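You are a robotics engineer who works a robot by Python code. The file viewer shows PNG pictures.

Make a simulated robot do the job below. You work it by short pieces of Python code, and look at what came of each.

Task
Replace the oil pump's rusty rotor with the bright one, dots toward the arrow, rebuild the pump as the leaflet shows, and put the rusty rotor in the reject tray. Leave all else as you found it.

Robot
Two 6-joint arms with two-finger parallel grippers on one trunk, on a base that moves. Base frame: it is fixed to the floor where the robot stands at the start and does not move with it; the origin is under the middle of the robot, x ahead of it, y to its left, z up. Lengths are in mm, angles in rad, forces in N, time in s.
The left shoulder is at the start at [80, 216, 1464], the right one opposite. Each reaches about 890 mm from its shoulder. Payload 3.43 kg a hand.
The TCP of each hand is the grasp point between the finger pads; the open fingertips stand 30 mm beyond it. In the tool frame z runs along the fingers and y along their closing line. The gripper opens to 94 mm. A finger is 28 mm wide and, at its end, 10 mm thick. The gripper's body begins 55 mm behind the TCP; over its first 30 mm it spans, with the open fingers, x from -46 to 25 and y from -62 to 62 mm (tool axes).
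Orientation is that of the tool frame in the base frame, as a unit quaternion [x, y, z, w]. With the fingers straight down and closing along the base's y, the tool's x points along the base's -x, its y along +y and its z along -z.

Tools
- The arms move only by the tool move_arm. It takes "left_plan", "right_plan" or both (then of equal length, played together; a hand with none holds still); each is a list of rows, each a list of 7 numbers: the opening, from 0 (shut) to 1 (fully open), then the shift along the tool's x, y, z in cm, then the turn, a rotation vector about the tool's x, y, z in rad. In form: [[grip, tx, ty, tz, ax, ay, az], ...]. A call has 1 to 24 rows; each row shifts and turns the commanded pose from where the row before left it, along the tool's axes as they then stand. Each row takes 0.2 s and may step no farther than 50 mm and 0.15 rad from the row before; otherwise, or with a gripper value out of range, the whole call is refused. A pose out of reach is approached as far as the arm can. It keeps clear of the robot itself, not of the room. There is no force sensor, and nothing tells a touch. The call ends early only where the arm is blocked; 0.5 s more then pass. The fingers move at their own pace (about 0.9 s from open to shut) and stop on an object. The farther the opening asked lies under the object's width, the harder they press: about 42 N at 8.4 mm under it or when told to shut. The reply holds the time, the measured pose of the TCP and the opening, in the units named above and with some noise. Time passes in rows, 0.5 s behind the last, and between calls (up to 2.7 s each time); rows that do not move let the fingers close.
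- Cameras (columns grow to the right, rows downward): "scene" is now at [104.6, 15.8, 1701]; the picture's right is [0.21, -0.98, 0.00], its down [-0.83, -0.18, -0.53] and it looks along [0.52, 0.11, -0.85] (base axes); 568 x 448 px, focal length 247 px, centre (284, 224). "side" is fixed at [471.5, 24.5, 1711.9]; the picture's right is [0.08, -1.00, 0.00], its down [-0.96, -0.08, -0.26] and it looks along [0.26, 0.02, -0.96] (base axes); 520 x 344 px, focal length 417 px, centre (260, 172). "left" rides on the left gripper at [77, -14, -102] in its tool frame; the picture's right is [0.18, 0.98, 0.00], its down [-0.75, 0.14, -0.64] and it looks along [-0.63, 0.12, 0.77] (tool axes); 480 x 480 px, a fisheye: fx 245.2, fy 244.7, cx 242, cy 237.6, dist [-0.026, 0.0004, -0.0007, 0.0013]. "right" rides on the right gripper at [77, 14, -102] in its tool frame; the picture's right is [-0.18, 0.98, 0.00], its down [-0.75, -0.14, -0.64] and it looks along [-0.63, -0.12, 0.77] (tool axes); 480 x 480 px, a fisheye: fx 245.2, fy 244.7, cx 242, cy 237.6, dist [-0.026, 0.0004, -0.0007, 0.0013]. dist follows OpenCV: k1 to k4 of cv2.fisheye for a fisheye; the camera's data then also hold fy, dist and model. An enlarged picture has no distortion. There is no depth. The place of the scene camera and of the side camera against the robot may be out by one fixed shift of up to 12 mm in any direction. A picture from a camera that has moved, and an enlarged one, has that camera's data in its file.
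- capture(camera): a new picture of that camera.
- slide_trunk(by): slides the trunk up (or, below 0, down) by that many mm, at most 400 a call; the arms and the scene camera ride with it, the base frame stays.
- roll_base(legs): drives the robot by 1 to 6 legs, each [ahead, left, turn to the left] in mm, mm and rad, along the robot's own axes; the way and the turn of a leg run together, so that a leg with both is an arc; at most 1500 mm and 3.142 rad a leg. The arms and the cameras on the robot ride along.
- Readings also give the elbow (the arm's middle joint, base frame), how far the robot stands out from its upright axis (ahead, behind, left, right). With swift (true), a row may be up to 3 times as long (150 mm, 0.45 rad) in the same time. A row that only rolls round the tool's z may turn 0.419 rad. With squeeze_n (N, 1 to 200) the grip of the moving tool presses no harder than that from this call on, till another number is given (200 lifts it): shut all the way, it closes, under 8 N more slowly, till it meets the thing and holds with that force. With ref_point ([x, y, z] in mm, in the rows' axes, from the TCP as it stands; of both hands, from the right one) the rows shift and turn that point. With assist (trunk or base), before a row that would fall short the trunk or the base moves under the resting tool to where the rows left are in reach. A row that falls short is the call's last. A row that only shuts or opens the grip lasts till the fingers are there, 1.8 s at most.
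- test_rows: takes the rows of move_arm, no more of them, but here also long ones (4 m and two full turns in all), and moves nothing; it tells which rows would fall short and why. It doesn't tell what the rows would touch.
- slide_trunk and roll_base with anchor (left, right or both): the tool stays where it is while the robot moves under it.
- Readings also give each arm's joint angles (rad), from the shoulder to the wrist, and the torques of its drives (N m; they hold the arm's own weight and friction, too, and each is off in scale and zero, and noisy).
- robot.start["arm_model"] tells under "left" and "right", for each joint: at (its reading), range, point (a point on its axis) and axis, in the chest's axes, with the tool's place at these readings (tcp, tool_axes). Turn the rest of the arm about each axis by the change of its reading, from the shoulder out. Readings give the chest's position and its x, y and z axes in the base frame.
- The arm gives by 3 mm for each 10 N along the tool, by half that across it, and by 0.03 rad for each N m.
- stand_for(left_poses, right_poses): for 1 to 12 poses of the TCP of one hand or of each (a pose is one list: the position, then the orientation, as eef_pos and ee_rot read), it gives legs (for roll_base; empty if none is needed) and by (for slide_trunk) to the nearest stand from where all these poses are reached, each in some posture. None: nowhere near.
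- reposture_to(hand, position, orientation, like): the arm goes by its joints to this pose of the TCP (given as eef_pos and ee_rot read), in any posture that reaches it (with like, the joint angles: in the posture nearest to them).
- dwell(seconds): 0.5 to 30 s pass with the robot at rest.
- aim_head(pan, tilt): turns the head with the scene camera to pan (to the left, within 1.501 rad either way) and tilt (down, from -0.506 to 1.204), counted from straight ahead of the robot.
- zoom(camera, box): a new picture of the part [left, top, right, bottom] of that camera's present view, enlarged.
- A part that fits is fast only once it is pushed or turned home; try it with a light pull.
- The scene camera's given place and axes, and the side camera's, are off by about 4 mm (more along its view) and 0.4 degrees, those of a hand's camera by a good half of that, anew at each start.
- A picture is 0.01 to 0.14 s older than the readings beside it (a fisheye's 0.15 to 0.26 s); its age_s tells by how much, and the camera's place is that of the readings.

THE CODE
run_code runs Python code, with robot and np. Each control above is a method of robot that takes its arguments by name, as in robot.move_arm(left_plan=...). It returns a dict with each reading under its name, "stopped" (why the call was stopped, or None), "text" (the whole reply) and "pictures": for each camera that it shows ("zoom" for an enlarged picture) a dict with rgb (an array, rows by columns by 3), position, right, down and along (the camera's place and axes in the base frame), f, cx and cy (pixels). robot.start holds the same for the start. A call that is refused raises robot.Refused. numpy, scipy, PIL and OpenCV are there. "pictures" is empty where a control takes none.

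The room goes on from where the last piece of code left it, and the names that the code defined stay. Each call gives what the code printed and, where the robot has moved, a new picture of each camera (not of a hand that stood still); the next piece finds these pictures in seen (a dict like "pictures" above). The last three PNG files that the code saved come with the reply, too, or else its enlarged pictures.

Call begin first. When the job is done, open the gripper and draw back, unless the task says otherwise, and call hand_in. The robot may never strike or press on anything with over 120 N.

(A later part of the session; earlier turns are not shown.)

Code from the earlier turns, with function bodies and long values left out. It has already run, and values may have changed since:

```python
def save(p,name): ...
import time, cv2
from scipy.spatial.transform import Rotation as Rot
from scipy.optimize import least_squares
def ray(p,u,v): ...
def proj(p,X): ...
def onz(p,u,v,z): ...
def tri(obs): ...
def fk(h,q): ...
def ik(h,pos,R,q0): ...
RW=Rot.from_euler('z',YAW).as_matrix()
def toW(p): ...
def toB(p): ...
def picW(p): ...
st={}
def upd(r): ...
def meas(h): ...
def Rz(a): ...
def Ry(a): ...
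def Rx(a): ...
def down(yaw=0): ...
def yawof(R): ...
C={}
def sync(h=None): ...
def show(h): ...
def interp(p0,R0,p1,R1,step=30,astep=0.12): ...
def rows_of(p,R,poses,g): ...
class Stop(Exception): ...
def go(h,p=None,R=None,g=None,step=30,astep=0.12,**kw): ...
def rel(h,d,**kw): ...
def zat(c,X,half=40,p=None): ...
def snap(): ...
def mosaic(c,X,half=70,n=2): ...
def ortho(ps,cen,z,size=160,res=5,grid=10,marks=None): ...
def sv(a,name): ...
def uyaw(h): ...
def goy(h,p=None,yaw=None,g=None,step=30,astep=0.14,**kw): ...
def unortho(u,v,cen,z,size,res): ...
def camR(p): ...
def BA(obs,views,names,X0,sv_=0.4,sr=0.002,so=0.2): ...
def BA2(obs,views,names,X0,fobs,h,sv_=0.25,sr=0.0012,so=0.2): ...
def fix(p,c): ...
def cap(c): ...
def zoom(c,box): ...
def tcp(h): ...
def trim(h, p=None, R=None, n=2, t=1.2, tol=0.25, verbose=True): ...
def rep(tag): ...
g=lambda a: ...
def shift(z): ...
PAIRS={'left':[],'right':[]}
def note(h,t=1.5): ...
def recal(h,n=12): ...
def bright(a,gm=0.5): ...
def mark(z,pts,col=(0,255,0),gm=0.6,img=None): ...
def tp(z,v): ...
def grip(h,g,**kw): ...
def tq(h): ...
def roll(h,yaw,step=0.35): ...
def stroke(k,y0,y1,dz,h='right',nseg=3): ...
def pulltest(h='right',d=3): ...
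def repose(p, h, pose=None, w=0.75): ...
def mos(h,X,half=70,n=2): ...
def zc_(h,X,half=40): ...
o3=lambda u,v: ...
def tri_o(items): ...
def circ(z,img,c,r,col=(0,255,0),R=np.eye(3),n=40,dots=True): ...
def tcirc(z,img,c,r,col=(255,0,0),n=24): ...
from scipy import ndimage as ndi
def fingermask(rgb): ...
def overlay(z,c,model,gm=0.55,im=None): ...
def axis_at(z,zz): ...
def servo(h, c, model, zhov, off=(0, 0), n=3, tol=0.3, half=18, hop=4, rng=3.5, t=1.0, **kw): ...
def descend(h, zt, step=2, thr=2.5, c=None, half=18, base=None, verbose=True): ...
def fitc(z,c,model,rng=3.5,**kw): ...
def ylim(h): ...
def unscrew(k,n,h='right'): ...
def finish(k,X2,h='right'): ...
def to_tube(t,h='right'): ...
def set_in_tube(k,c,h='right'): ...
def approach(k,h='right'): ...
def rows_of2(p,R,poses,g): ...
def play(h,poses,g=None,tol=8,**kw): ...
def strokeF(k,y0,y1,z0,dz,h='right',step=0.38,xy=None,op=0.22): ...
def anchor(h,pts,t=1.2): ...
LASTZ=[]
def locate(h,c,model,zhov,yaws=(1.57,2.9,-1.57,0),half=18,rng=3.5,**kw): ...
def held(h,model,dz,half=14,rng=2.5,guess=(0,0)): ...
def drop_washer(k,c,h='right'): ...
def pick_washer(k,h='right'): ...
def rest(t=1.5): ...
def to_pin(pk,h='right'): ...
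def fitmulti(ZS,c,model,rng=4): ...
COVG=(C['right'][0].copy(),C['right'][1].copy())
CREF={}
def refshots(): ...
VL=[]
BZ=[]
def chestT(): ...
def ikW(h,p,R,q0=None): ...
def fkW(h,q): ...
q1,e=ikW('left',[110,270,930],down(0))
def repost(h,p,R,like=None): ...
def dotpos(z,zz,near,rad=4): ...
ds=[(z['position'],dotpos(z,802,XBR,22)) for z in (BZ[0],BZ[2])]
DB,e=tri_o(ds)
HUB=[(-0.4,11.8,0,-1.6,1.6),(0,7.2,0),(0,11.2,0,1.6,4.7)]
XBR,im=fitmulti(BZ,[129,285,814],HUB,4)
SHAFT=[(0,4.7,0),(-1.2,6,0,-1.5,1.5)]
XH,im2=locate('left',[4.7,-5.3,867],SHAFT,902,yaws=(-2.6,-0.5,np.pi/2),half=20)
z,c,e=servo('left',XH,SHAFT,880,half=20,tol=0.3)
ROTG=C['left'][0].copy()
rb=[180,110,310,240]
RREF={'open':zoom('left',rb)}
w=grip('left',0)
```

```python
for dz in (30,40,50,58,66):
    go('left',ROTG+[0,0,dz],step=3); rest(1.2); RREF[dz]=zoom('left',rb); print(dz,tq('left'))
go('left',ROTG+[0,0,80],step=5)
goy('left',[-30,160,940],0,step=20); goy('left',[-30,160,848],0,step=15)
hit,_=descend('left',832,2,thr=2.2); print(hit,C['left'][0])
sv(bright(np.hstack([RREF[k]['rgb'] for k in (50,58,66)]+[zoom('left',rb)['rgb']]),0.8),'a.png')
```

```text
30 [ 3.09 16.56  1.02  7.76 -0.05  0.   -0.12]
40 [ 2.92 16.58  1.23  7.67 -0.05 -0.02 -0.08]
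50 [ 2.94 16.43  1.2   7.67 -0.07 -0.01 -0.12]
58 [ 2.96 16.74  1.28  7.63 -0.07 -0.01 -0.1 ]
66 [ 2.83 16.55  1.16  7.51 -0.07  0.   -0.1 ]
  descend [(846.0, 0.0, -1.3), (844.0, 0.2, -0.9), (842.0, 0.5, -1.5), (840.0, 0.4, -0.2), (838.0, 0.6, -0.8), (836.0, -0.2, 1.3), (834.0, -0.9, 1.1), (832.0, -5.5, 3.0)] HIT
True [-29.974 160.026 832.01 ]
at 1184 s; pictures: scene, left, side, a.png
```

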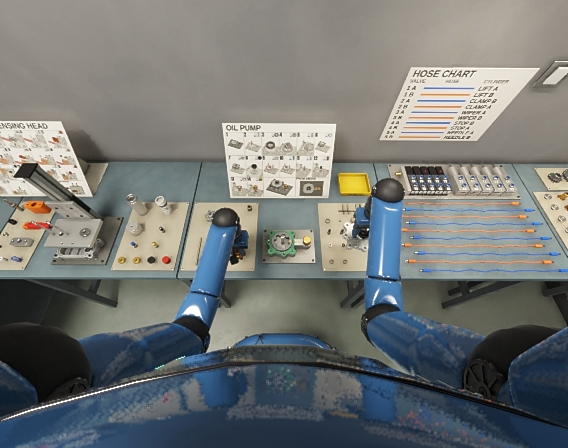

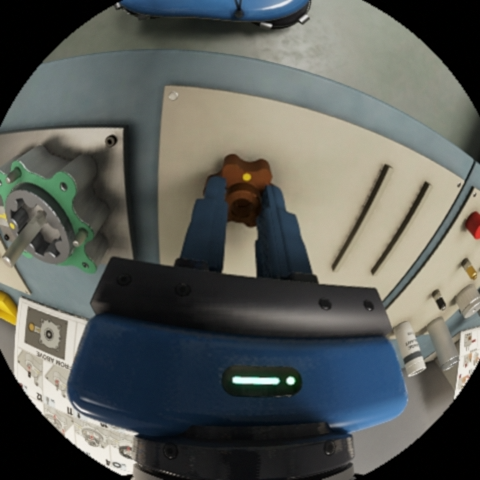

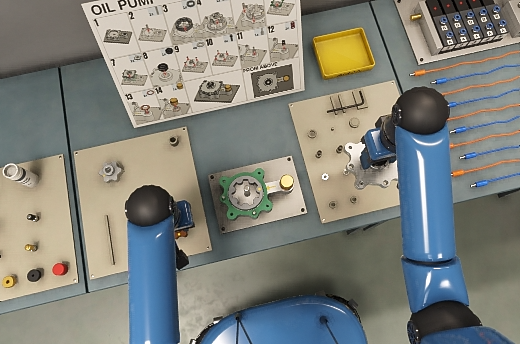

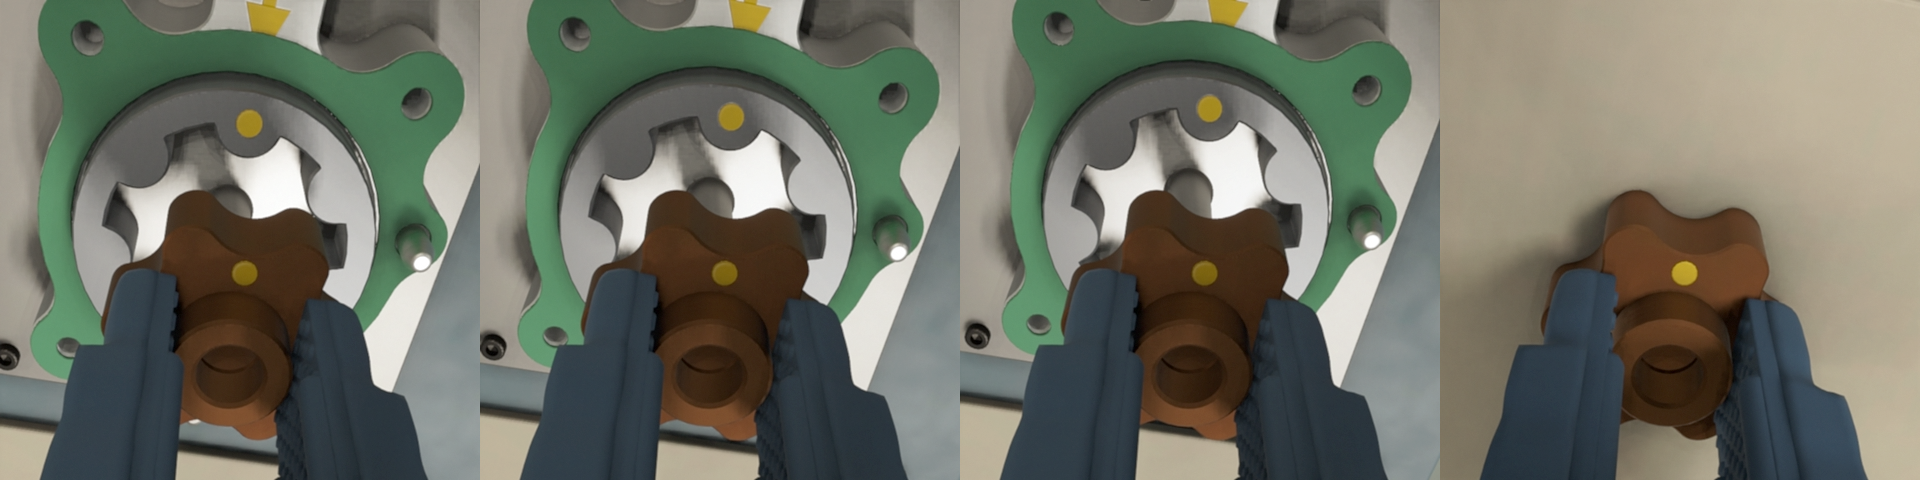

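```python
go('left',[-30,160,835]); grip('left',0.38); rest(0.5); goy('left',[-30,160,900],step=10)
def servo(h,c,model,zhov,off=(0,0),n=4,tol=0.3,half=18,hop=4,rng=3.5,t=1.0,gain=0.65,**kw):
    c=np.array(c,float)
    if abs(C[h][0][2]-zhov)>0.1: go(h,[*C[h][0][:2],zhov],step=10)
    for i in range(n+1):
        rest(t); z=zc_(h,c,half); c2,sc=fitc(z,c,model,rng,**kw)
        e=(c2-axis_at(z,c2[2])-z['tool'][1]@np.array([*off,0]))[:2]
        print('  servo',e.round(2),round(sc,2),C[h][0].round(2))
        if np.abs(e).max()<tol or i==n: break
        g_=1.0 if np.linalg.norm(e)>1.5 else gain
        p=C[h][0]+[*(g_*e),0]; play(h,interp(*C[h],p+[0,0,hop],C[h][1])+[(p+[0,0,hop],C[h][1]),(p,C[h][1])]); c=c2
    return z,c2,e
psi=2.0-np.pi
goy('left',[129.5,286,895],0,step=20)
XBR,im=locate('left',[130,286,815],HUB,868,yaws=(1.9,0.3,-2.6,psi),half=35)
ds=[(z['position'],dotpos(z,805,XBR,22)) for z in LASTZ]; ds=[d for d in ds if d[1] is not None]; DB,e=tri_o(ds); print(DB,e,np.arctan2(*(DB-XBR)[[1,0]]),np.linalg.norm((DB-XBR)[:2]))
sv(im,'a.png'); print(st['left_joint angles'])
```

```text
view 1.9 [131.15 286.52 815.  ] 0.95
  view 0.3 [131.93 285.92 815.  ] 0.73
  view -2.6 [130.94 285.29 815.  ] 0.81
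  view -1.14 [131.63 285.71 815.  ] 0.75
  located [131.39 285.87 816.04] [0.17, 0.21, 0.2, 0.27]
[124.971 299.953 804.206] [0.11, 0.18, 0.25] 1.9986052458766606 15.478612953280145
[0.134, 0.611, 0.0, 0.841, 0.002, -1.456, -1.274]
at 1208 s; pictures: scene, left, side, a.png
```

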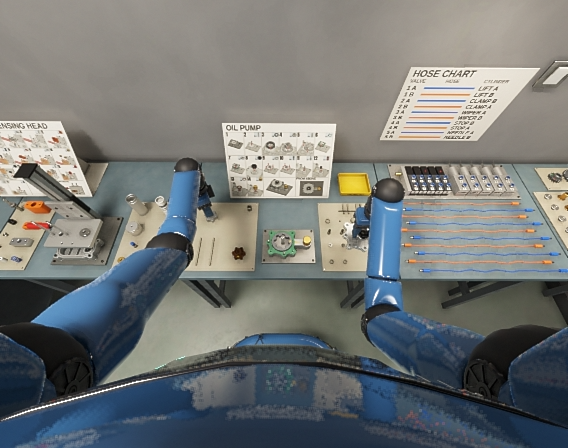

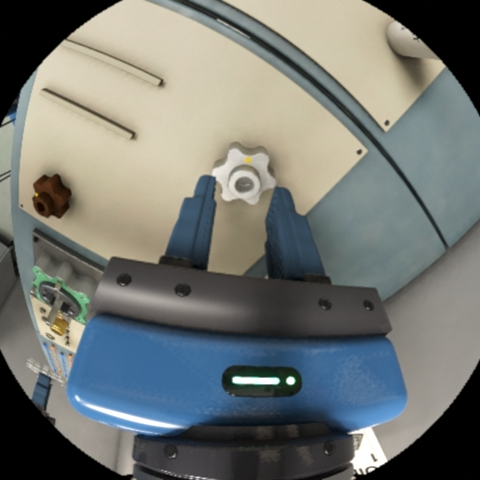

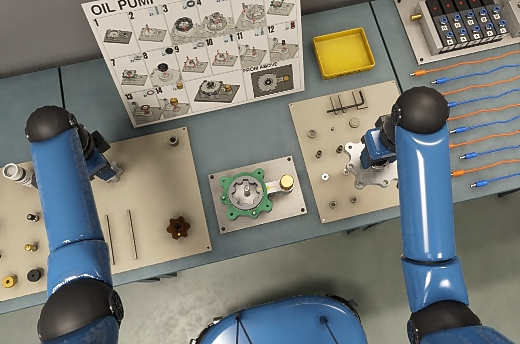

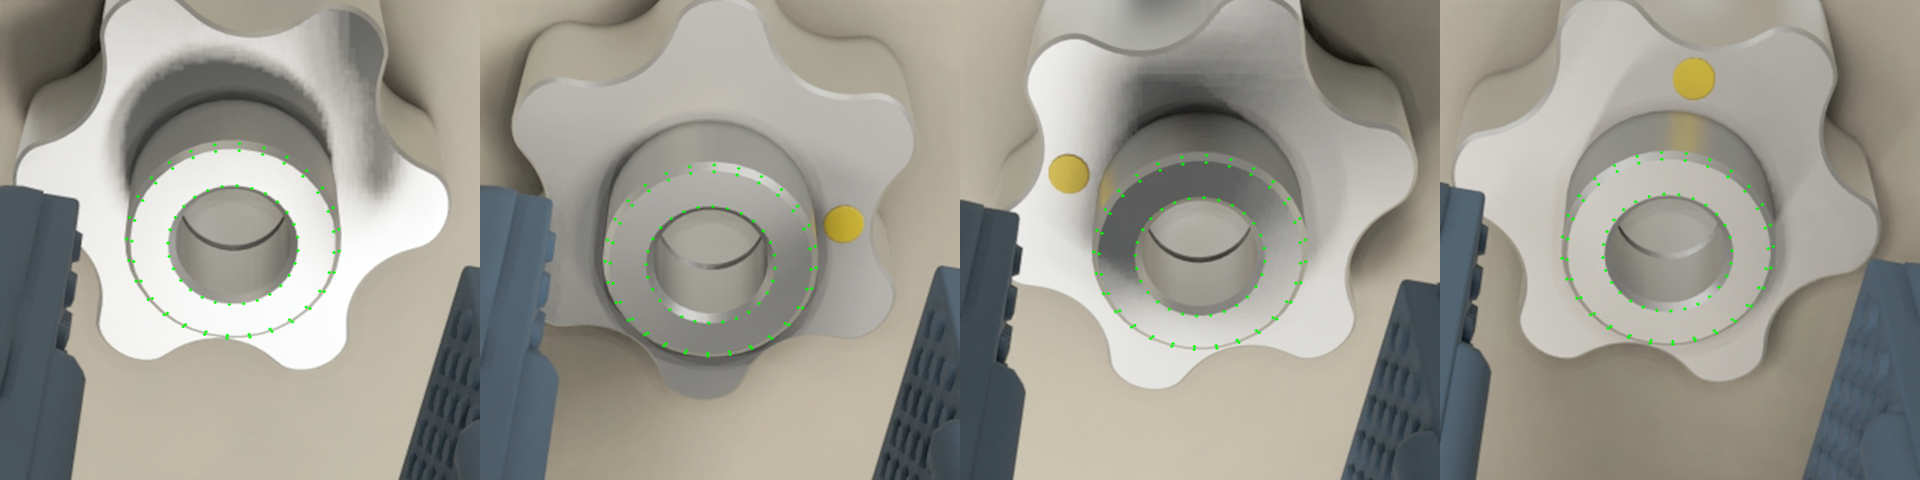

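```python
go('left',[*XBR[:2],858],step=5)
z,c,e=servo('left',XBR,HUB,850,half=30,tol=0.3)
hit,_=descend('left',836.2,3,thr=2.5); rest(0.8); print(st['left_joint angles'])
w=grip('left',0); rest(0.8); rel('left',[0,0,4],step=2); rel('left',[0,0,30],step=6); rest(1); print(w,st['left_grip_width'])
zb=zoom('left',rb)
def edges(a):
    g_=cv2.GaussianBlur(np.log(a.astype(np.float32).mean(2)+10),(0,0),1.2); return np.hypot(cv2.Sobel(g_,cv2.CV_32F,1,0),cv2.Sobel(g_,cv2.CV_32F,0,1))
def both(a,b):
    e1=np.clip(edges(a)*700,0,255);e2=np.clip(edges(b)*700,0,255); return np.stack([e1,e2,e2],-1).astype(np.uint8)
sv(np.hstack([zb['rgb'],both(RREF[66]['rgb'],zb['rgb'])])[150:],'a.png')
def dot_tool(z,dz=32):
    t,R=z['tool']; X=dotpos(z,t[2]-dz,t,19); return (R.T@(X-t)).round(2)
print(dot_tool(zb),dot_tool(RREF[66]),held('left',HUB,20.2,30)[:2])
```

```text
servo [-0.56  0.69] 0.8 [131.38 285.84 850.03]
  servo [-0.01 -0.18] 0.8 [131.04 286.34 850.03]
Traceback (most recent call last):
  File "code66", line 4, in <module>
    hit,_=descend('left',836.2,3,thr=2.5); rest(0.8); print(st['left_joint angles'])
          ~~~~~~~^^^^^^^^^^^^^^^^^^^^^^^^
  File "code32", line 6, in descend
    go(h,[*C[h][0][:2],max(zt,C[h][0][2]-step)],step=step/2+1e-3); t=tq(h); v=t[1]+t[3]
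    ~~^^^^^^^^^^^^^^^^^^^^^^^^^^^^^^^^^^^^^^^^^^^^^^^^^^^^^^^^^^^
  File "code10", line 48, in go
    return play(h,interp(*C[h],p,R,step,astep),g,**kw)
  File "code40", line 13, in play
    r=upd(robot.move_arm(**{h+'_plan':rows},**kw))
          ~~~~~~~~~~~~~~^^^^^^^^^^^^^^^^^^^^^^^^^
<run_path>.BrokenOff: this piece has run for an hour
at 3761 s; pictures: scene, left, side, 1754_zoom.png, 1758_zoom.png
```

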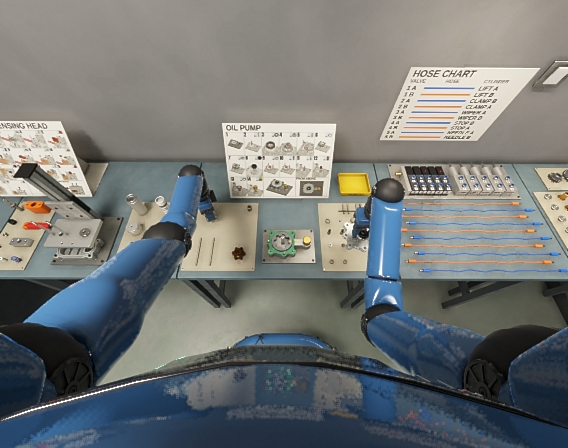

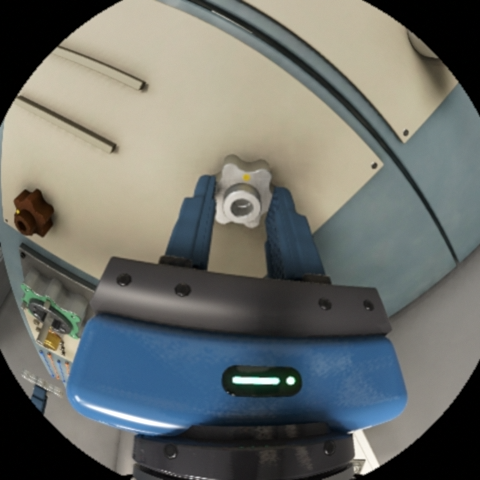

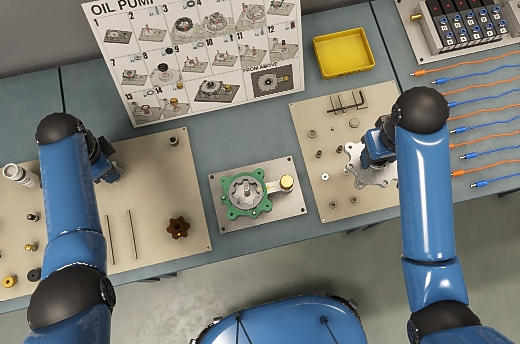

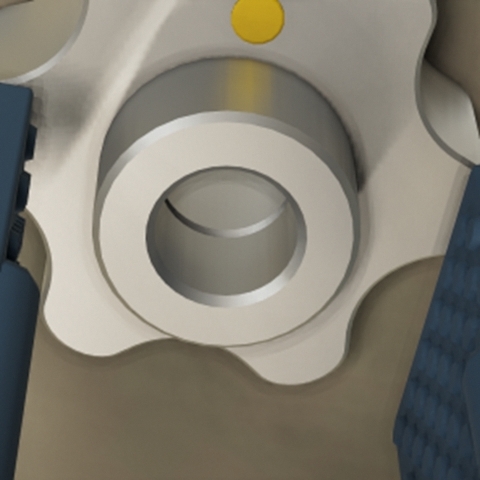

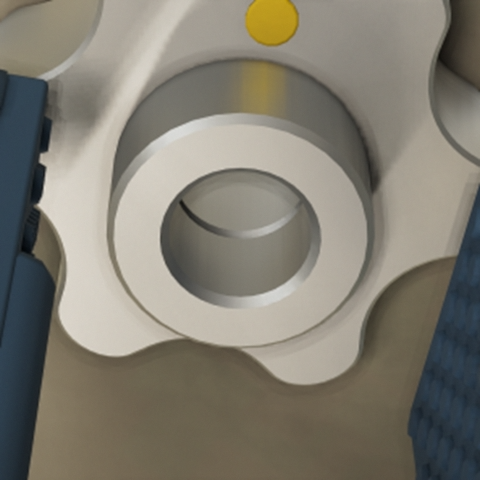

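```python
def descend(h,zt,step=2,thr=2.5,c=None,half=18,base=None,verbose=True):
    out=[]; hist=[]; hit=False
    for i in range(40):
        if C[h][0][2]<=zt+0.15: break
        go(h,[*C[h][0][:2],max(zt,C[h][0][2]-step)],step=step/2+0.1); t=tq(h); v=t[1]+t[3]
        if base is None: base=v
        hist.append((round(float(C[h][0][2]),1),round(float(v-base),1),round(float(meas(h)[0][2]-C[h][0][2]),1)))
        if c is not None: out.append(bright(zat(h,c,half)['rgb'],0.55))
        if v-base<-thr: hit=True; break
    if verbose: print('  descend',hist,'HIT' if hit else '')
    return hit,out
def edges(a):
    g_=cv2.GaussianBlur(np.log(a.astype(np.float32).mean(2)+10),(0,0),1.2); return np.hypot(cv2.Sobel(g_,cv2.CV_32F,1,0),cv2.Sobel(g_,cv2.CV_32F,0,1))
def both(a,b):
    e1=np.clip(edges(a)*700,0,255);e2=np.clip(edges(b)*700,0,255); return np.stack([e1,e2,e2],-1).astype(np.uint8)
rest(0.5); show('left'); show('right'); print(st['chest position'],st['robot x, y, heading'])
zr=zoom('right',[150,85,330,265]); zl=zoom('left',rb)
sv(np.hstack([zr['rgb'],both(CREF[927]['d']['rgb'],zr['rgb']),both(RREF['open']['rgb'],zl['rgb'])]),'a.png')
```

```text
left pos [130.22 286.1  835.2 ] yaw -1.141 z [-0.004 -0.004 -1.   ] err [-0.82 -0.24 -1.03] [-0.004  0.004  0.   ] w 35.6 q [0.134, 0.679, 0.0, 0.613, 0.003, -1.295, -1.274] stop None
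right pos [  -9.9  -271.23  944.1 ] yaw -0.002 z [-0.001  0.004 -1.   ] err [ 0.07 -1.2  -0.88] [ 0.005  0.001 -0.002] w 43.4 q [0.131, 0.175, 0.0, 1.754, 0.003, -1.93, -0.129] stop None
[195.7, -80.5, 1423.1] [190.5, -84.1, 0.309]
at 3761 s; pictures: scene, side, a.png
```

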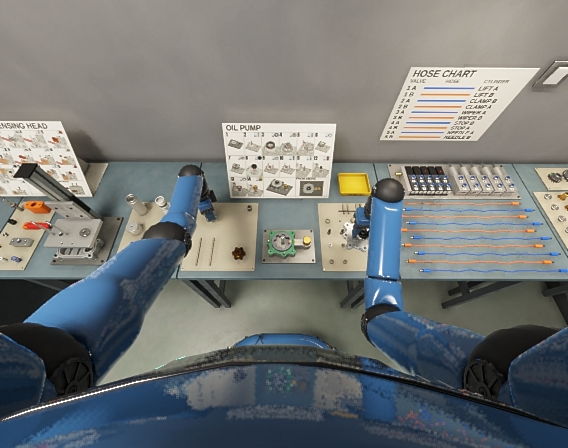

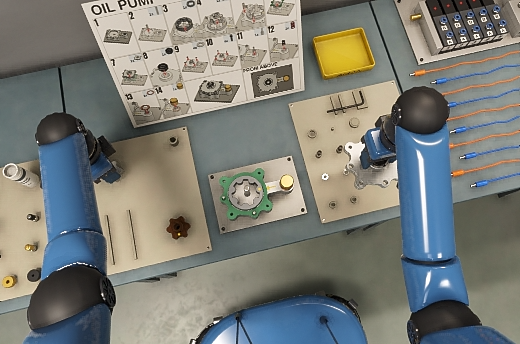

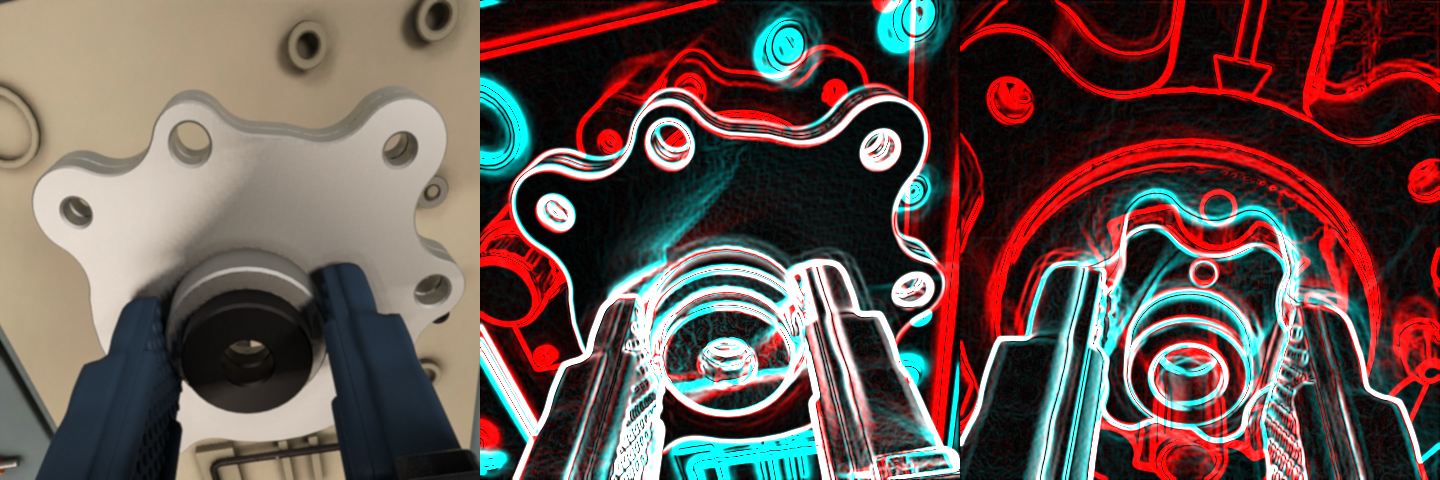

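```python
w=grip('left',0); rest(0.8); rel('left',[0,0,4],step=2); rel('left',[0,0,30],step=6); rest(0.8); print(w,st['left_grip_width'])
zb=zoom('left',rb)
def dot_tool(z,dz=32):
    t,R=z['tool']; X=dotpos(z,t[2]-dz,t,19); return (R.T@(X-t)).round(2)
print(dot_tool(zb),dot_tool(RREF[66]))
goy('left',[100,250,942],step=15); goy('left',[ROTG[0],ROTG[1],942],np.pi/2,step=15); go('left',ROTG+[0,0,66],step=5); rest(1.5)
zc2=zoom('left',rb)
sv(np.hstack([both(RREF[66]['rgb'],zb['rgb']),zc2['rgb'],both(RREF[66]['rgb'],zc2['rgb'])]),'a.png')
```

```text
23.3 23.3
[15.66 -0.2  31.99] [15.75 -0.02 31.99]
at 3774 s; pictures: scene, left, side, a.png
```

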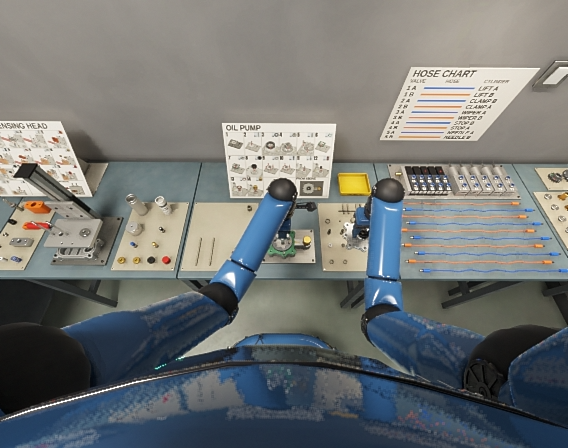

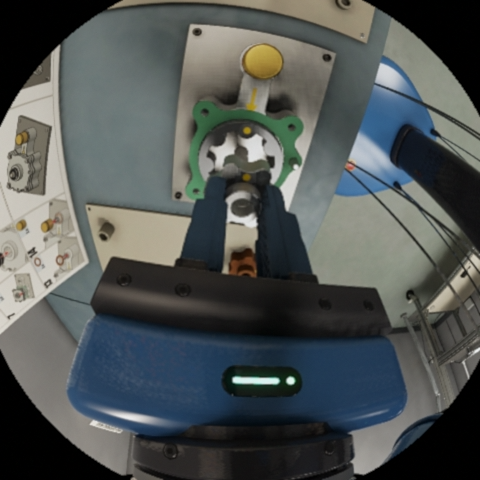

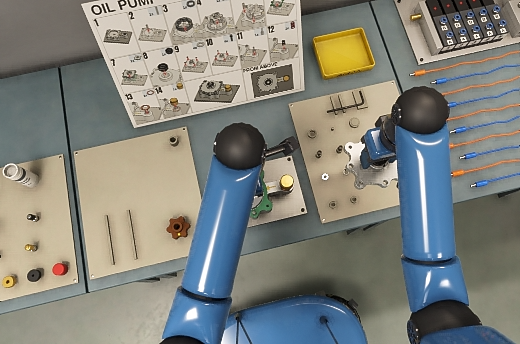

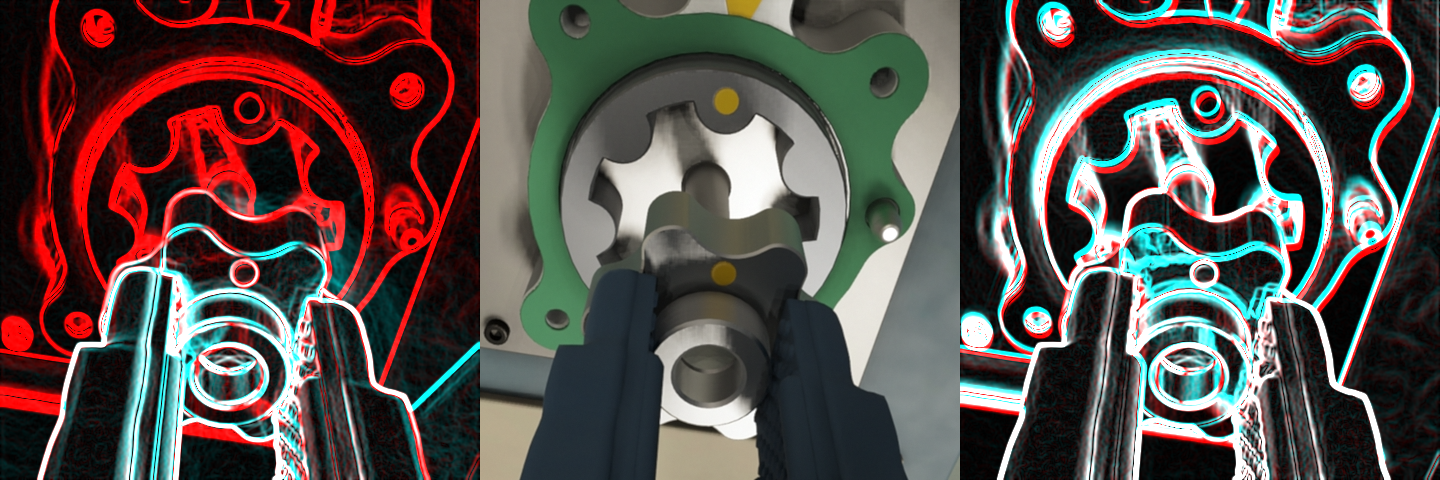

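```python
def green(a,sg):
    a=a.astype(np.float32)+4; g_=np.clip((a[...,1]/(0.5*(a[...,0]+a[...,2]))-1.12)/0.22,0,1); return cv2.GaussianBlur(g_,(0,0),sg)
def moved(p,d):
    # the picture's camera after the tool has moved by d=(dx,dy,dz,yaw) about its own TCP
    t=p['tool'][0]; R=Rz(d[3]); q=dict(p); q['position']=t+d[:3]+R@(p['position']-t)
    for k in('right','down','along'): q[k]=R@p[k]
    return q
def align(refs,curs,masks,zp=821.,free_z=True):
    d=np.zeros(4)
    for sg in (6,3,1.5):
        data=[]
        for ref,cur,mask in zip(refs,curs,masks):
            A=green(ref['rgb'],sg);B=green(cur['rgb'],sg); gm=np.hypot(*np.gradient(A))
            v,u=np.nonzero((gm>0.03/sg)&mask); v,u=v[::2],u[::2]
            D=np.outer((u-ref['cx'])/ref['f'],ref['right'])+np.outer((v-ref['cy'])/ref['f'],ref['down'])+ref['along']
            P=ref['position']+D*((zp-ref['position'][2])/D[:,2])[:,None]; data.append((ref,P,A[v,u],B))
        def f(x):
            dd=np.array([x[0],x[1],x[2] if free_z else 0,x[3]/100]); r=[]
            for ref,P,a,B in data:
                uv=proj(moved(ref,dd),P); r.append(ndi.map_coordinates(B,[uv[:,1],uv[:,0]],order=1,mode='nearest')-a)
            return np.concatenate(r)
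        s=least_squares(f,d+1e-2,loss='soft_l1',f_scale=0.1,diff_step=None,x_scale=1.0,jac='3-point'); d=s.x
    return np.array([d[0],d[1],d[2] if free_z else 0,d[3]/100]),float(np.sqrt(np.mean(s.fun**2)))
mL=np.ones((480,480),np.uint8); cv2.fillPoly(mL,[np.array([[60,480],[65,335],[100,255],[160,175],[335,195],[380,300],[450,480]])],0); mL[:12]=0;mL[-12:]=0;mL[:,:12]=0;mL[:,-12:]=0; mL=mL>0
print(align([RREF[66]],[zc2],[mL]),align([RREF[66]],[RREF[58]],[mL]),align([RREF[58]],[RREF[50]],[mL]),align([RREF[50]],[RREF[40]],[mL]),align([RREF[40]],[RREF[30]],[mL]),align([RREF[30]],[RREF[20]],[mL]),sep='\n')
```

```text
(array([-0.852,  1.32 ,  0.9  , -0.004]), 0.03129970282316208)
(array([ 0.113,  0.337, -7.716,  0.   ]), 0.02441026270389557)
(array([-0.776,  0.516, -7.155,  0.   ]), 0.02570120058953762)
(array([  0.462,  -0.071, -10.279,   0.   ]), 0.033878542482852936)
(array([-0.252, -0.22 , -9.859,  0.   ]), 0.03255828842520714)
(array([ -0.075,   0.275, -10.738,   0.   ]), 0.042437825351953506)
at 3774 s; pictures: none, as the robot has not moved
```

```python
def repeat(h,refs,shots,masks,tgt,n=4,tol=0.25,hop=4,gain=0.7):
    for i in range(n+1):
        rest(1.2); d,r=align(refs,shots(),masks); e=np.asarray(tgt,float)-d
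        print('  repeat',e[:3].round(2),round(e[3]*1e3,1),round(r,3),C[h][0].round(2))
        if (np.abs(e[:2]).max()<tol and abs(e[3])<0.006) or i==n: break
        g_=1.0 if np.linalg.norm(e[:2])>1.5 else gain
        p=C[h][0]+[g_*e[0],g_*e[1],0]; R=Rz(gain*e[3])@C[h][1]
        play(h,interp(*C[h],p+[0,0,hop],R)+[(p+[0,0,hop],R),(p,R)])
    return e
go('left',ROTG+[0.39,-0.56,58],step=4)
e=repeat('left',[RREF[58]],lambda:[zoom('left',rb)],[mL],[-0.57,0.42,0,0])
hit,_=descend('left',ROTG[2]+46,2,thr=2.2); rest(0.5)
z1=zoom('left',rb); print(align([RREF[50]],[z1],[mL]))
sv(np.hstack([z1['rgb'],both(RREF[50]['rgb'],z1['rgb'])]),'a.png')
```

```text
repeat [-0.1  -0.17 -0.92] 4.1 0.03 [  5.42  -5.2  918.46]
  descend [(916.5, 0.0, -1.9), (914.5, 1.0, 0.3), (912.5, 0.8, -0.8), (910.5, -0.3, 1.1), (908.5, 0.6, -0.2), (906.5, 0.2, -0.2)] 
(array([ 0.083, -0.32 , -3.932, -0.004]), 0.029030490666627884)
at 3781 s; pictures: scene, left, side, a.png
```

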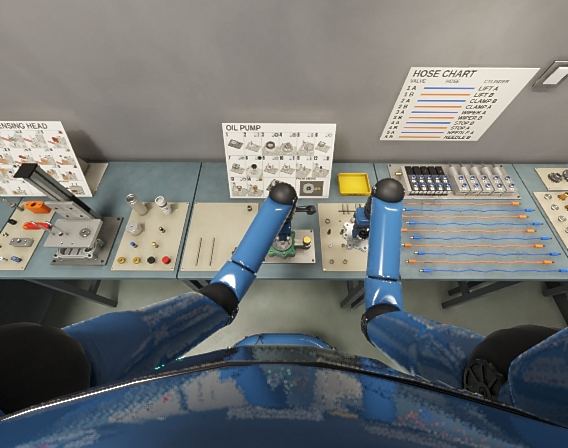

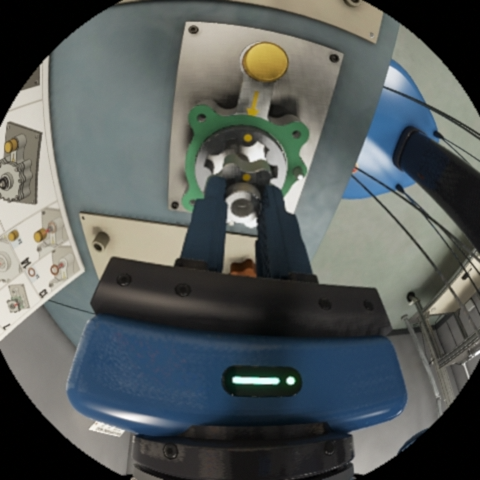

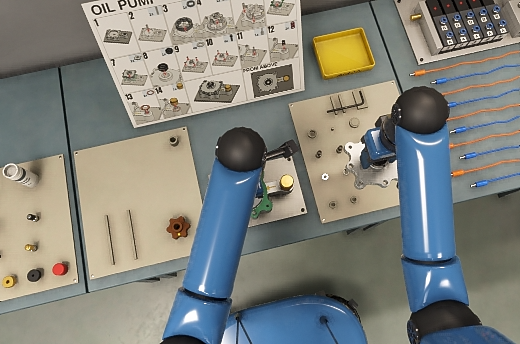

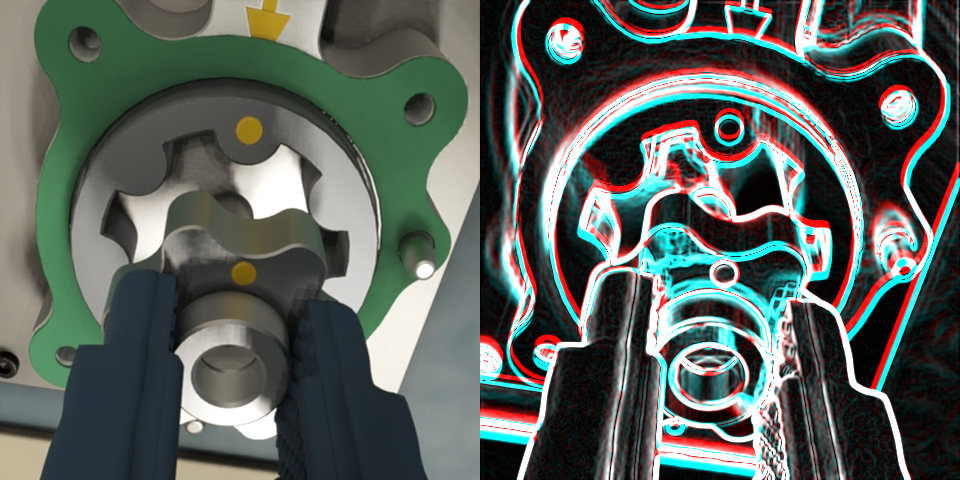

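```python
hit,_=descend('left',ROTG[2]+20,3,thr=2.5); rest(0.6); z1=zoom('left',rb); print(align([RREF[20]],[z1],[mL]))
assert not hit
hit,_=descend('left',ROTG[2]+6,2,thr=2.2); rest(0.5); z2=zoom('left',rb); print(align([RREF[6]],[z2],[mL]))
if not hit:
    hit,_=descend('left',ROTG[2]-3,1.5,thr=2.5)
rest(0.5); z3=zoom('left',rb); print(align([RREF[0]],[z3],[mL]))
sv(np.hstack([both(RREF[20]['rgb'],z1['rgb']),z3['rgb'],both(RREF[0]['rgb'],z3['rgb'])]),'a.png')
```

```text
descend [(903.5, 0.0, 0.2), (900.5, -0.2, -0.7), (897.5, -1.0, 1.2), (894.5, -0.8, 0.0), (891.5, -0.7, -0.6), (888.5, -0.0, -1.3), (885.5, -0.6, -1.0), (882.5, -1.1, -0.4), (880.5, -0.1, -1.0)] 
(array([ 0.249, -0.509,  0.29 , -0.004]), 0.04952767491340637)
  descend [(878.5, 0.0, -0.1), (876.5, 0.7, 1.2), (874.5, 0.5, 0.6), (872.5, 0.2, -1.1), (870.5, 0.3, -1.3), (868.5, 0.5, 0.8), (866.5, 0.7, -1.3)] 
(array([ 0.144, -0.558,  0.654, -0.004]), 0.04995999112725258)
  descend [(865.0, 0.0, 0.2), (863.5, 0.4, -0.4), (862.0, 0.1, 0.0), (860.5, -1.4, -0.5), (859.0, -4.4, 1.0)] HIT
(array([-0.692, -0.664,  0.721, -0.004]), 0.0433192178606987)
at 3797 s; pictures: scene, left, side, a.png
```

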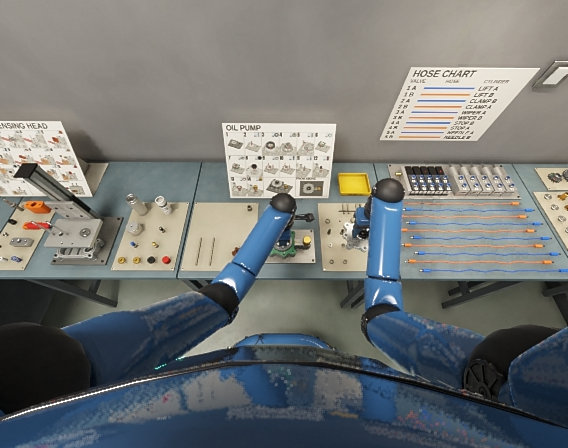

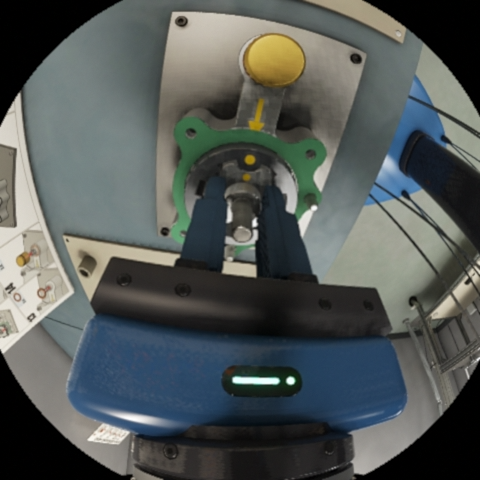

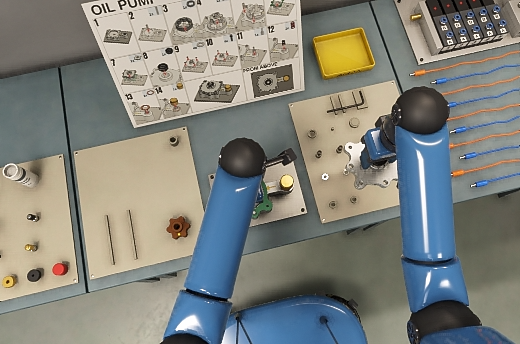

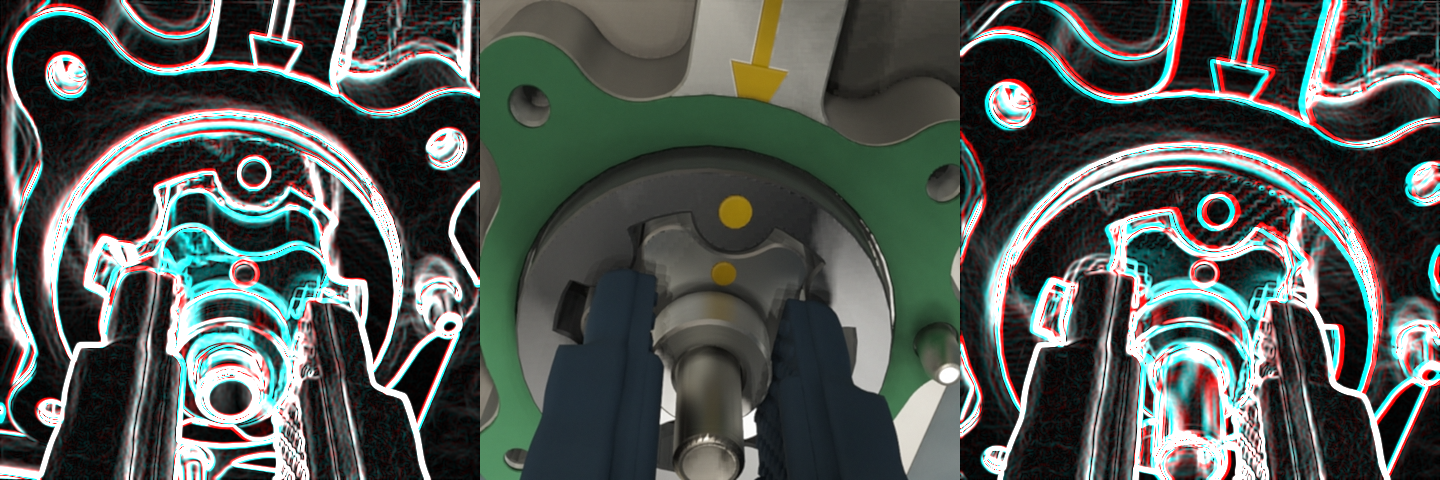

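```python
go('left',[*C['left'][0][:2],860.3]); grip('left',0.38); rest(0.5); goy('left',[*C['left'][0][:2],915],step=6)
W2=[]
for p,y in (([6,15,915],1.57),([70,-19,915],0),([-40,0,925],0)):
    goy('left',p,y); note('left',1.5); W2.append(mos('left',[6,-5,835],70,2))
sv(np.hstack([ortho(m,[5,-10],829.2,110,5) for m in W2]),'a.png')
for nm,near in (('inner',np.array([4.7,-20.7,829])),('outer',np.array([4.6,-32.9,829]))):
    it=[]
    for m in W2:
        for z in m[1:]:
            X=dotpos(z,829.3,near,4)
            if X is not None and np.all(np.abs(proj(z,X)-240)<205): it.append((z['position'],X)); break
    print(nm,len(it),tri_o(it) if len(it)>1 else it)
goy('left',[-20,200,935],0)
```

```text
inner 3 (array([  5.246, -19.17 , 825.298]), [0.74, 1.02, 0.45])
outer 2 (array([  5.983, -32.449, 832.188]), [0.32, 0.32])
at 3812 s; pictures: scene, left, side, a.png
```

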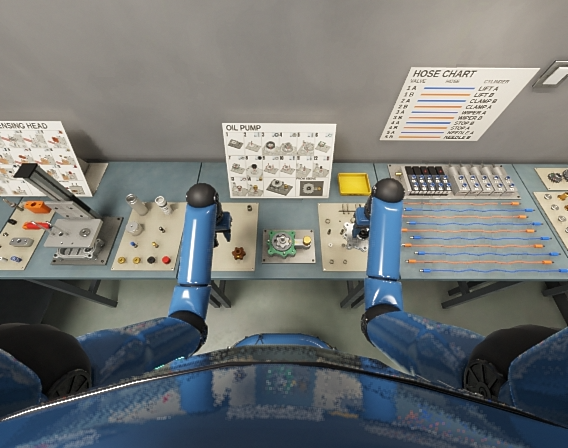

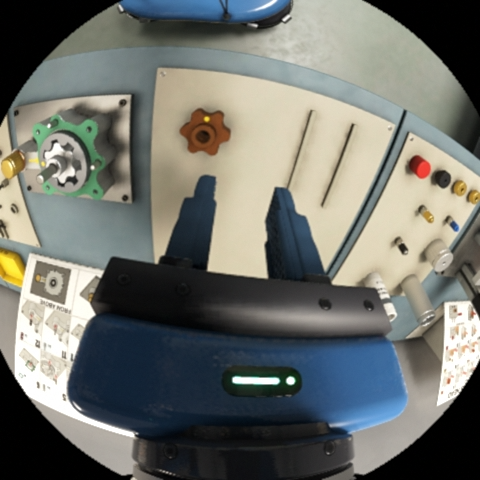

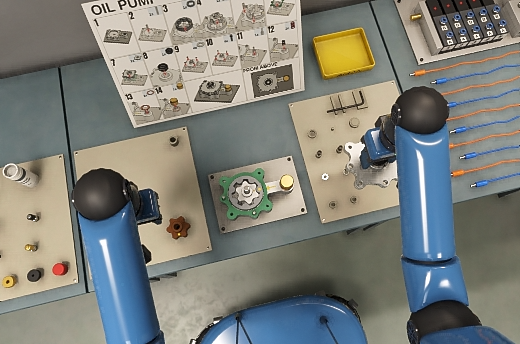

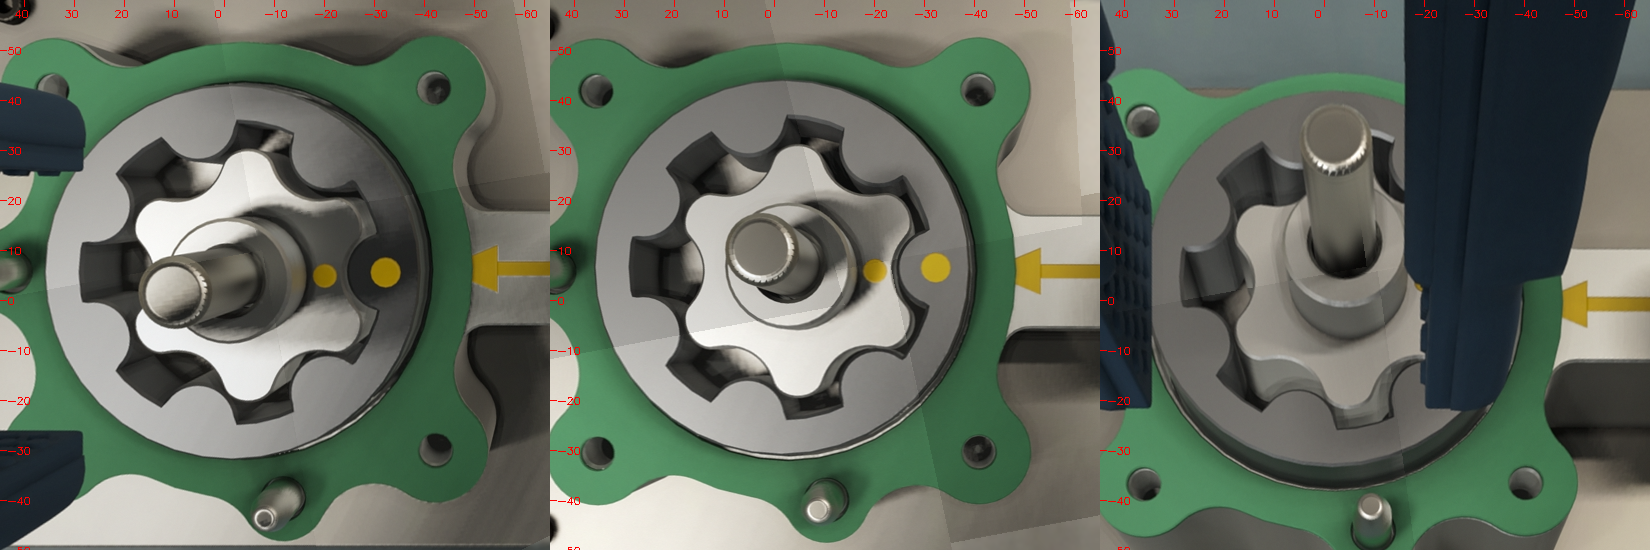

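```python
goy('left',[-20,260,945],0)
goy('right',[*COVG[0][:2],945],0,step=15); go('right',[*COVG[0][:2],927],COVG[1],step=5); rest(1.5)
db=[150,85,330,265]
zr=zoom('right',db); ref=CREF[927]['d']
def tm(a,b,u,v,r=22,sr=8):
    A=edges(a);B=edges(b); T=A[v-r:v+r,u-r:u+r]; S_=B[v-r-sr:v+r+sr,u-r-sr:u+r+sr]
    m=cv2.matchTemplate(S_,T,cv2.TM_CCOEFF_NORMED); _,q,_,(i,j)=cv2.minMaxLoc(m); i=np.clip(i,1,2*sr-1); j=np.clip(j,1,2*sr-1)
    return np.array([i-sr+0.5*(m[j,i-1]-m[j,i+1])/(m[j,i-1]-2*m[j,i]+m[j,i+1]),j-sr+0.5*(m[j-1,i]-m[j+1,i])/(m[j-1,i]-2*m[j,i]+m[j+1,i])]),q
feats={'NR':(74,213,32),'dN':(189,145,32),'NL':(400,149,32),'dL':(432,289,32),'boss':(245,272,21),'bore':(247,364,11),'sealfar':(245,408,11)}
fo_=[]
for k,(u,v,dz) in feats.items():
    sft,q=tm(ref['rgb'],zr['rgb'],u,v); print(k,sft.round(2),round(q,2)); fo_.append((onz(ref,u,v,ref['tool'][0][2]-dz),np.array([u,v])+sft))
t0_=ref['tool'][0]-[0,0,26]
def f(x): return np.r_[np.concatenate([proj(ref,Rot.from_rotvec(x[3:]).apply(P-t0_)+t0_+x[:3])-uv for P,uv in fo_])/0.3,x[:3]/1.0,x[3:]/0.02]
s=least_squares(f,np.zeros(6)); print('cover creep',s.x[:3],s.x[3:]*1e3,s.fun[:14].std()*.3)
mR=np.ones((480,480),np.uint8); cv2.fillPoly(mR,[np.array([[15,480],[15,195],[50,138],[100,136],[138,128],[155,85],[200,74],[245,98],[290,108],[335,98],[365,74],[425,76],[462,125],[460,175],[436,215],[480,265],[480,480]])],0); mR[:12]=0; mR=mR>0
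print(align([ref],[zr],[mR]))
ks=[927,917,909,901,893,885.3]
for a,b in zip(ks,ks[1:]): print(a,b,align([CREF[a]['d']],[CREF[b]['d']],[mR]))
sv(np.hstack([zr['rgb'],both(ref['rgb'],zr['rgb'])]),'a.png')
```

```text
NR [ 1.25 -1.21] 0.99
dN [ 0.23 -1.16] 0.88
NL [-0.13  0.15] 0.97
dL [-0.23  0.1 ] 0.98
boss [-0.2  -1.23] 0.99
bore [-0.03 -0.92] 0.94
sealfar [-0.06 -0.93] 1.0
cover creep [-0.035  0.002 -0.294] [ 2.623 -7.807 -1.719] 0.24586454979770522
(array([ 0.182,  0.782, -0.477, -0.   ]), 0.01431650947779417)
927 917 (array([ -0.665,   0.894, -10.127,   0.   ]), 0.03797868639230728)
917 909 (array([ 0.852,  0.   , -8.361, -0.   ]), 0.03484508767724037)
909 901 (array([-0.204, -0.063, -8.176, -0.   ]), 0.032927677035331726)
901 893 (array([ 0.119, -0.003, -7.865, -0.   ]), 0.022120587527751923)
893 885.3 (array([-0.243, -0.152, -8.027, -0.001]), 0.02456037700176239)
at 3820 s; pictures: scene, right, left, side, a.png
```

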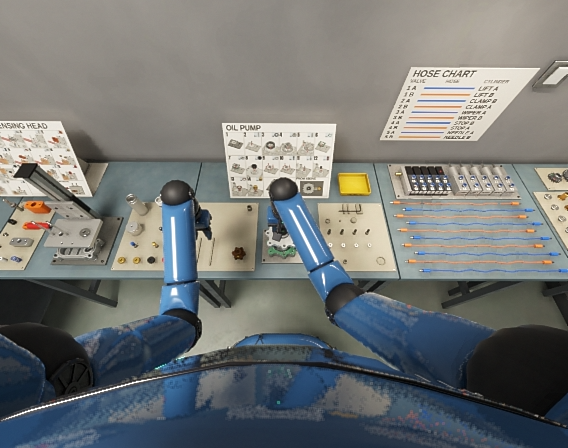

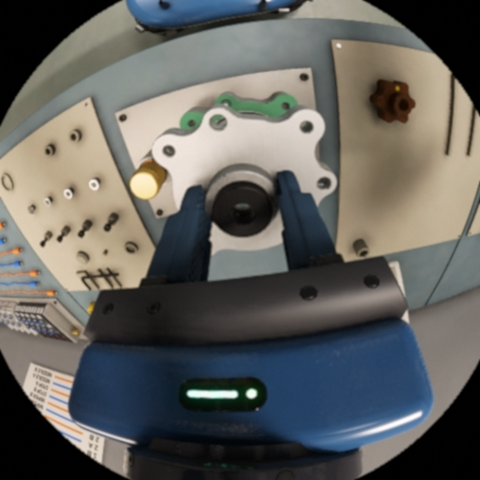

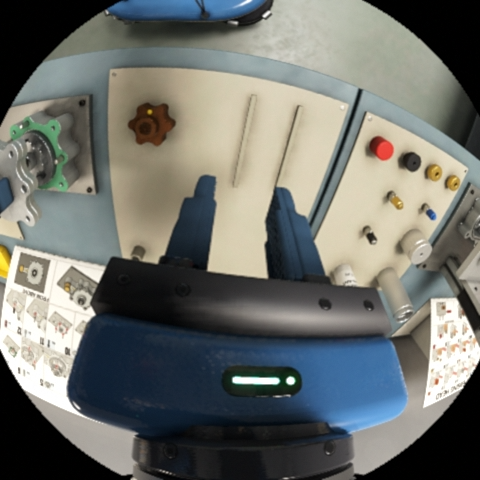

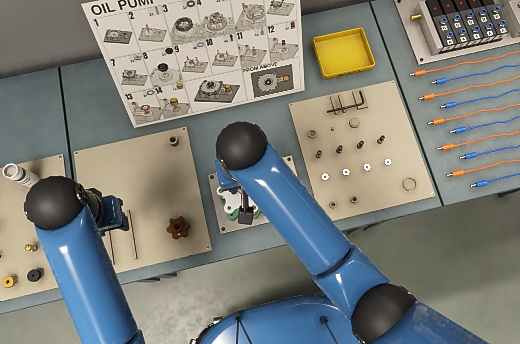

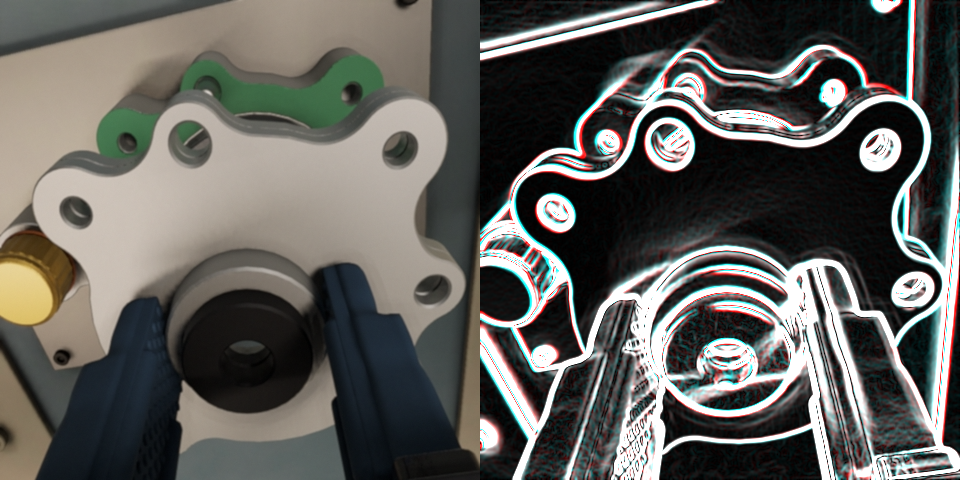

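```python
hit,_=descend('right',901,4,thr=2.8); assert not hit
e=repeat('right',[CREF[901]['d']],lambda:[zoom('right',db)],[mR],[0,-0.03,0,0],hop=3)
hit,_=descend('right',885.3,2,thr=2.5); rest(0.8); z1=zoom('right',db); print(align([CREF[885.3]['d']],[z1],[mR]))
sv(np.hstack([z1['rgb'],both(CREF[885.3]['d']['rgb'],z1['rgb'])]),'a.png')
```

```text
descend [(923.0, 0.0, -1.4), (919.0, 0.3, -1.3), (915.0, 0.5, -0.6), (911.0, -0.1, -1.3), (907.0, 0.0, -1.1), (903.0, 1.5, -0.1), (901.0, -0.1, 0.1)] 
  repeat [ 0.47  0.24 -0.44] 0.2 0.019 [  4.63  -5.35 900.96]
  repeat [-0.15  0.31 -0.71] 0.2 0.016 [  4.93  -5.15 900.96]
  repeat [ 0.31  0.32 -0.22] 0.3 0.017 [  4.83  -4.95 900.96]
  repeat [-0.52 -0.77 -0.69] 0.4 0.015 [  5.03  -4.75 900.96]
  repeat [-0.08  0.33 -0.96] 0.2 0.014 [  4.63  -5.25 900.96]
  descend [(899.0, 0.0, -0.6), (897.0, -0.3, -1.8), (895.0, -1.1, -0.6), (893.0, -0.7, -0.7), (891.0, -0.7, -0.4), (889.0, -1.2, -0.2), (887.0, -1.8, -1.2), (885.3, -0.5, -1.3)] 
(array([ 0.273,  0.057,  0.522, -0.   ]), 0.014766295440495014)
at 3841 s; pictures: scene, right, side, a.png
```

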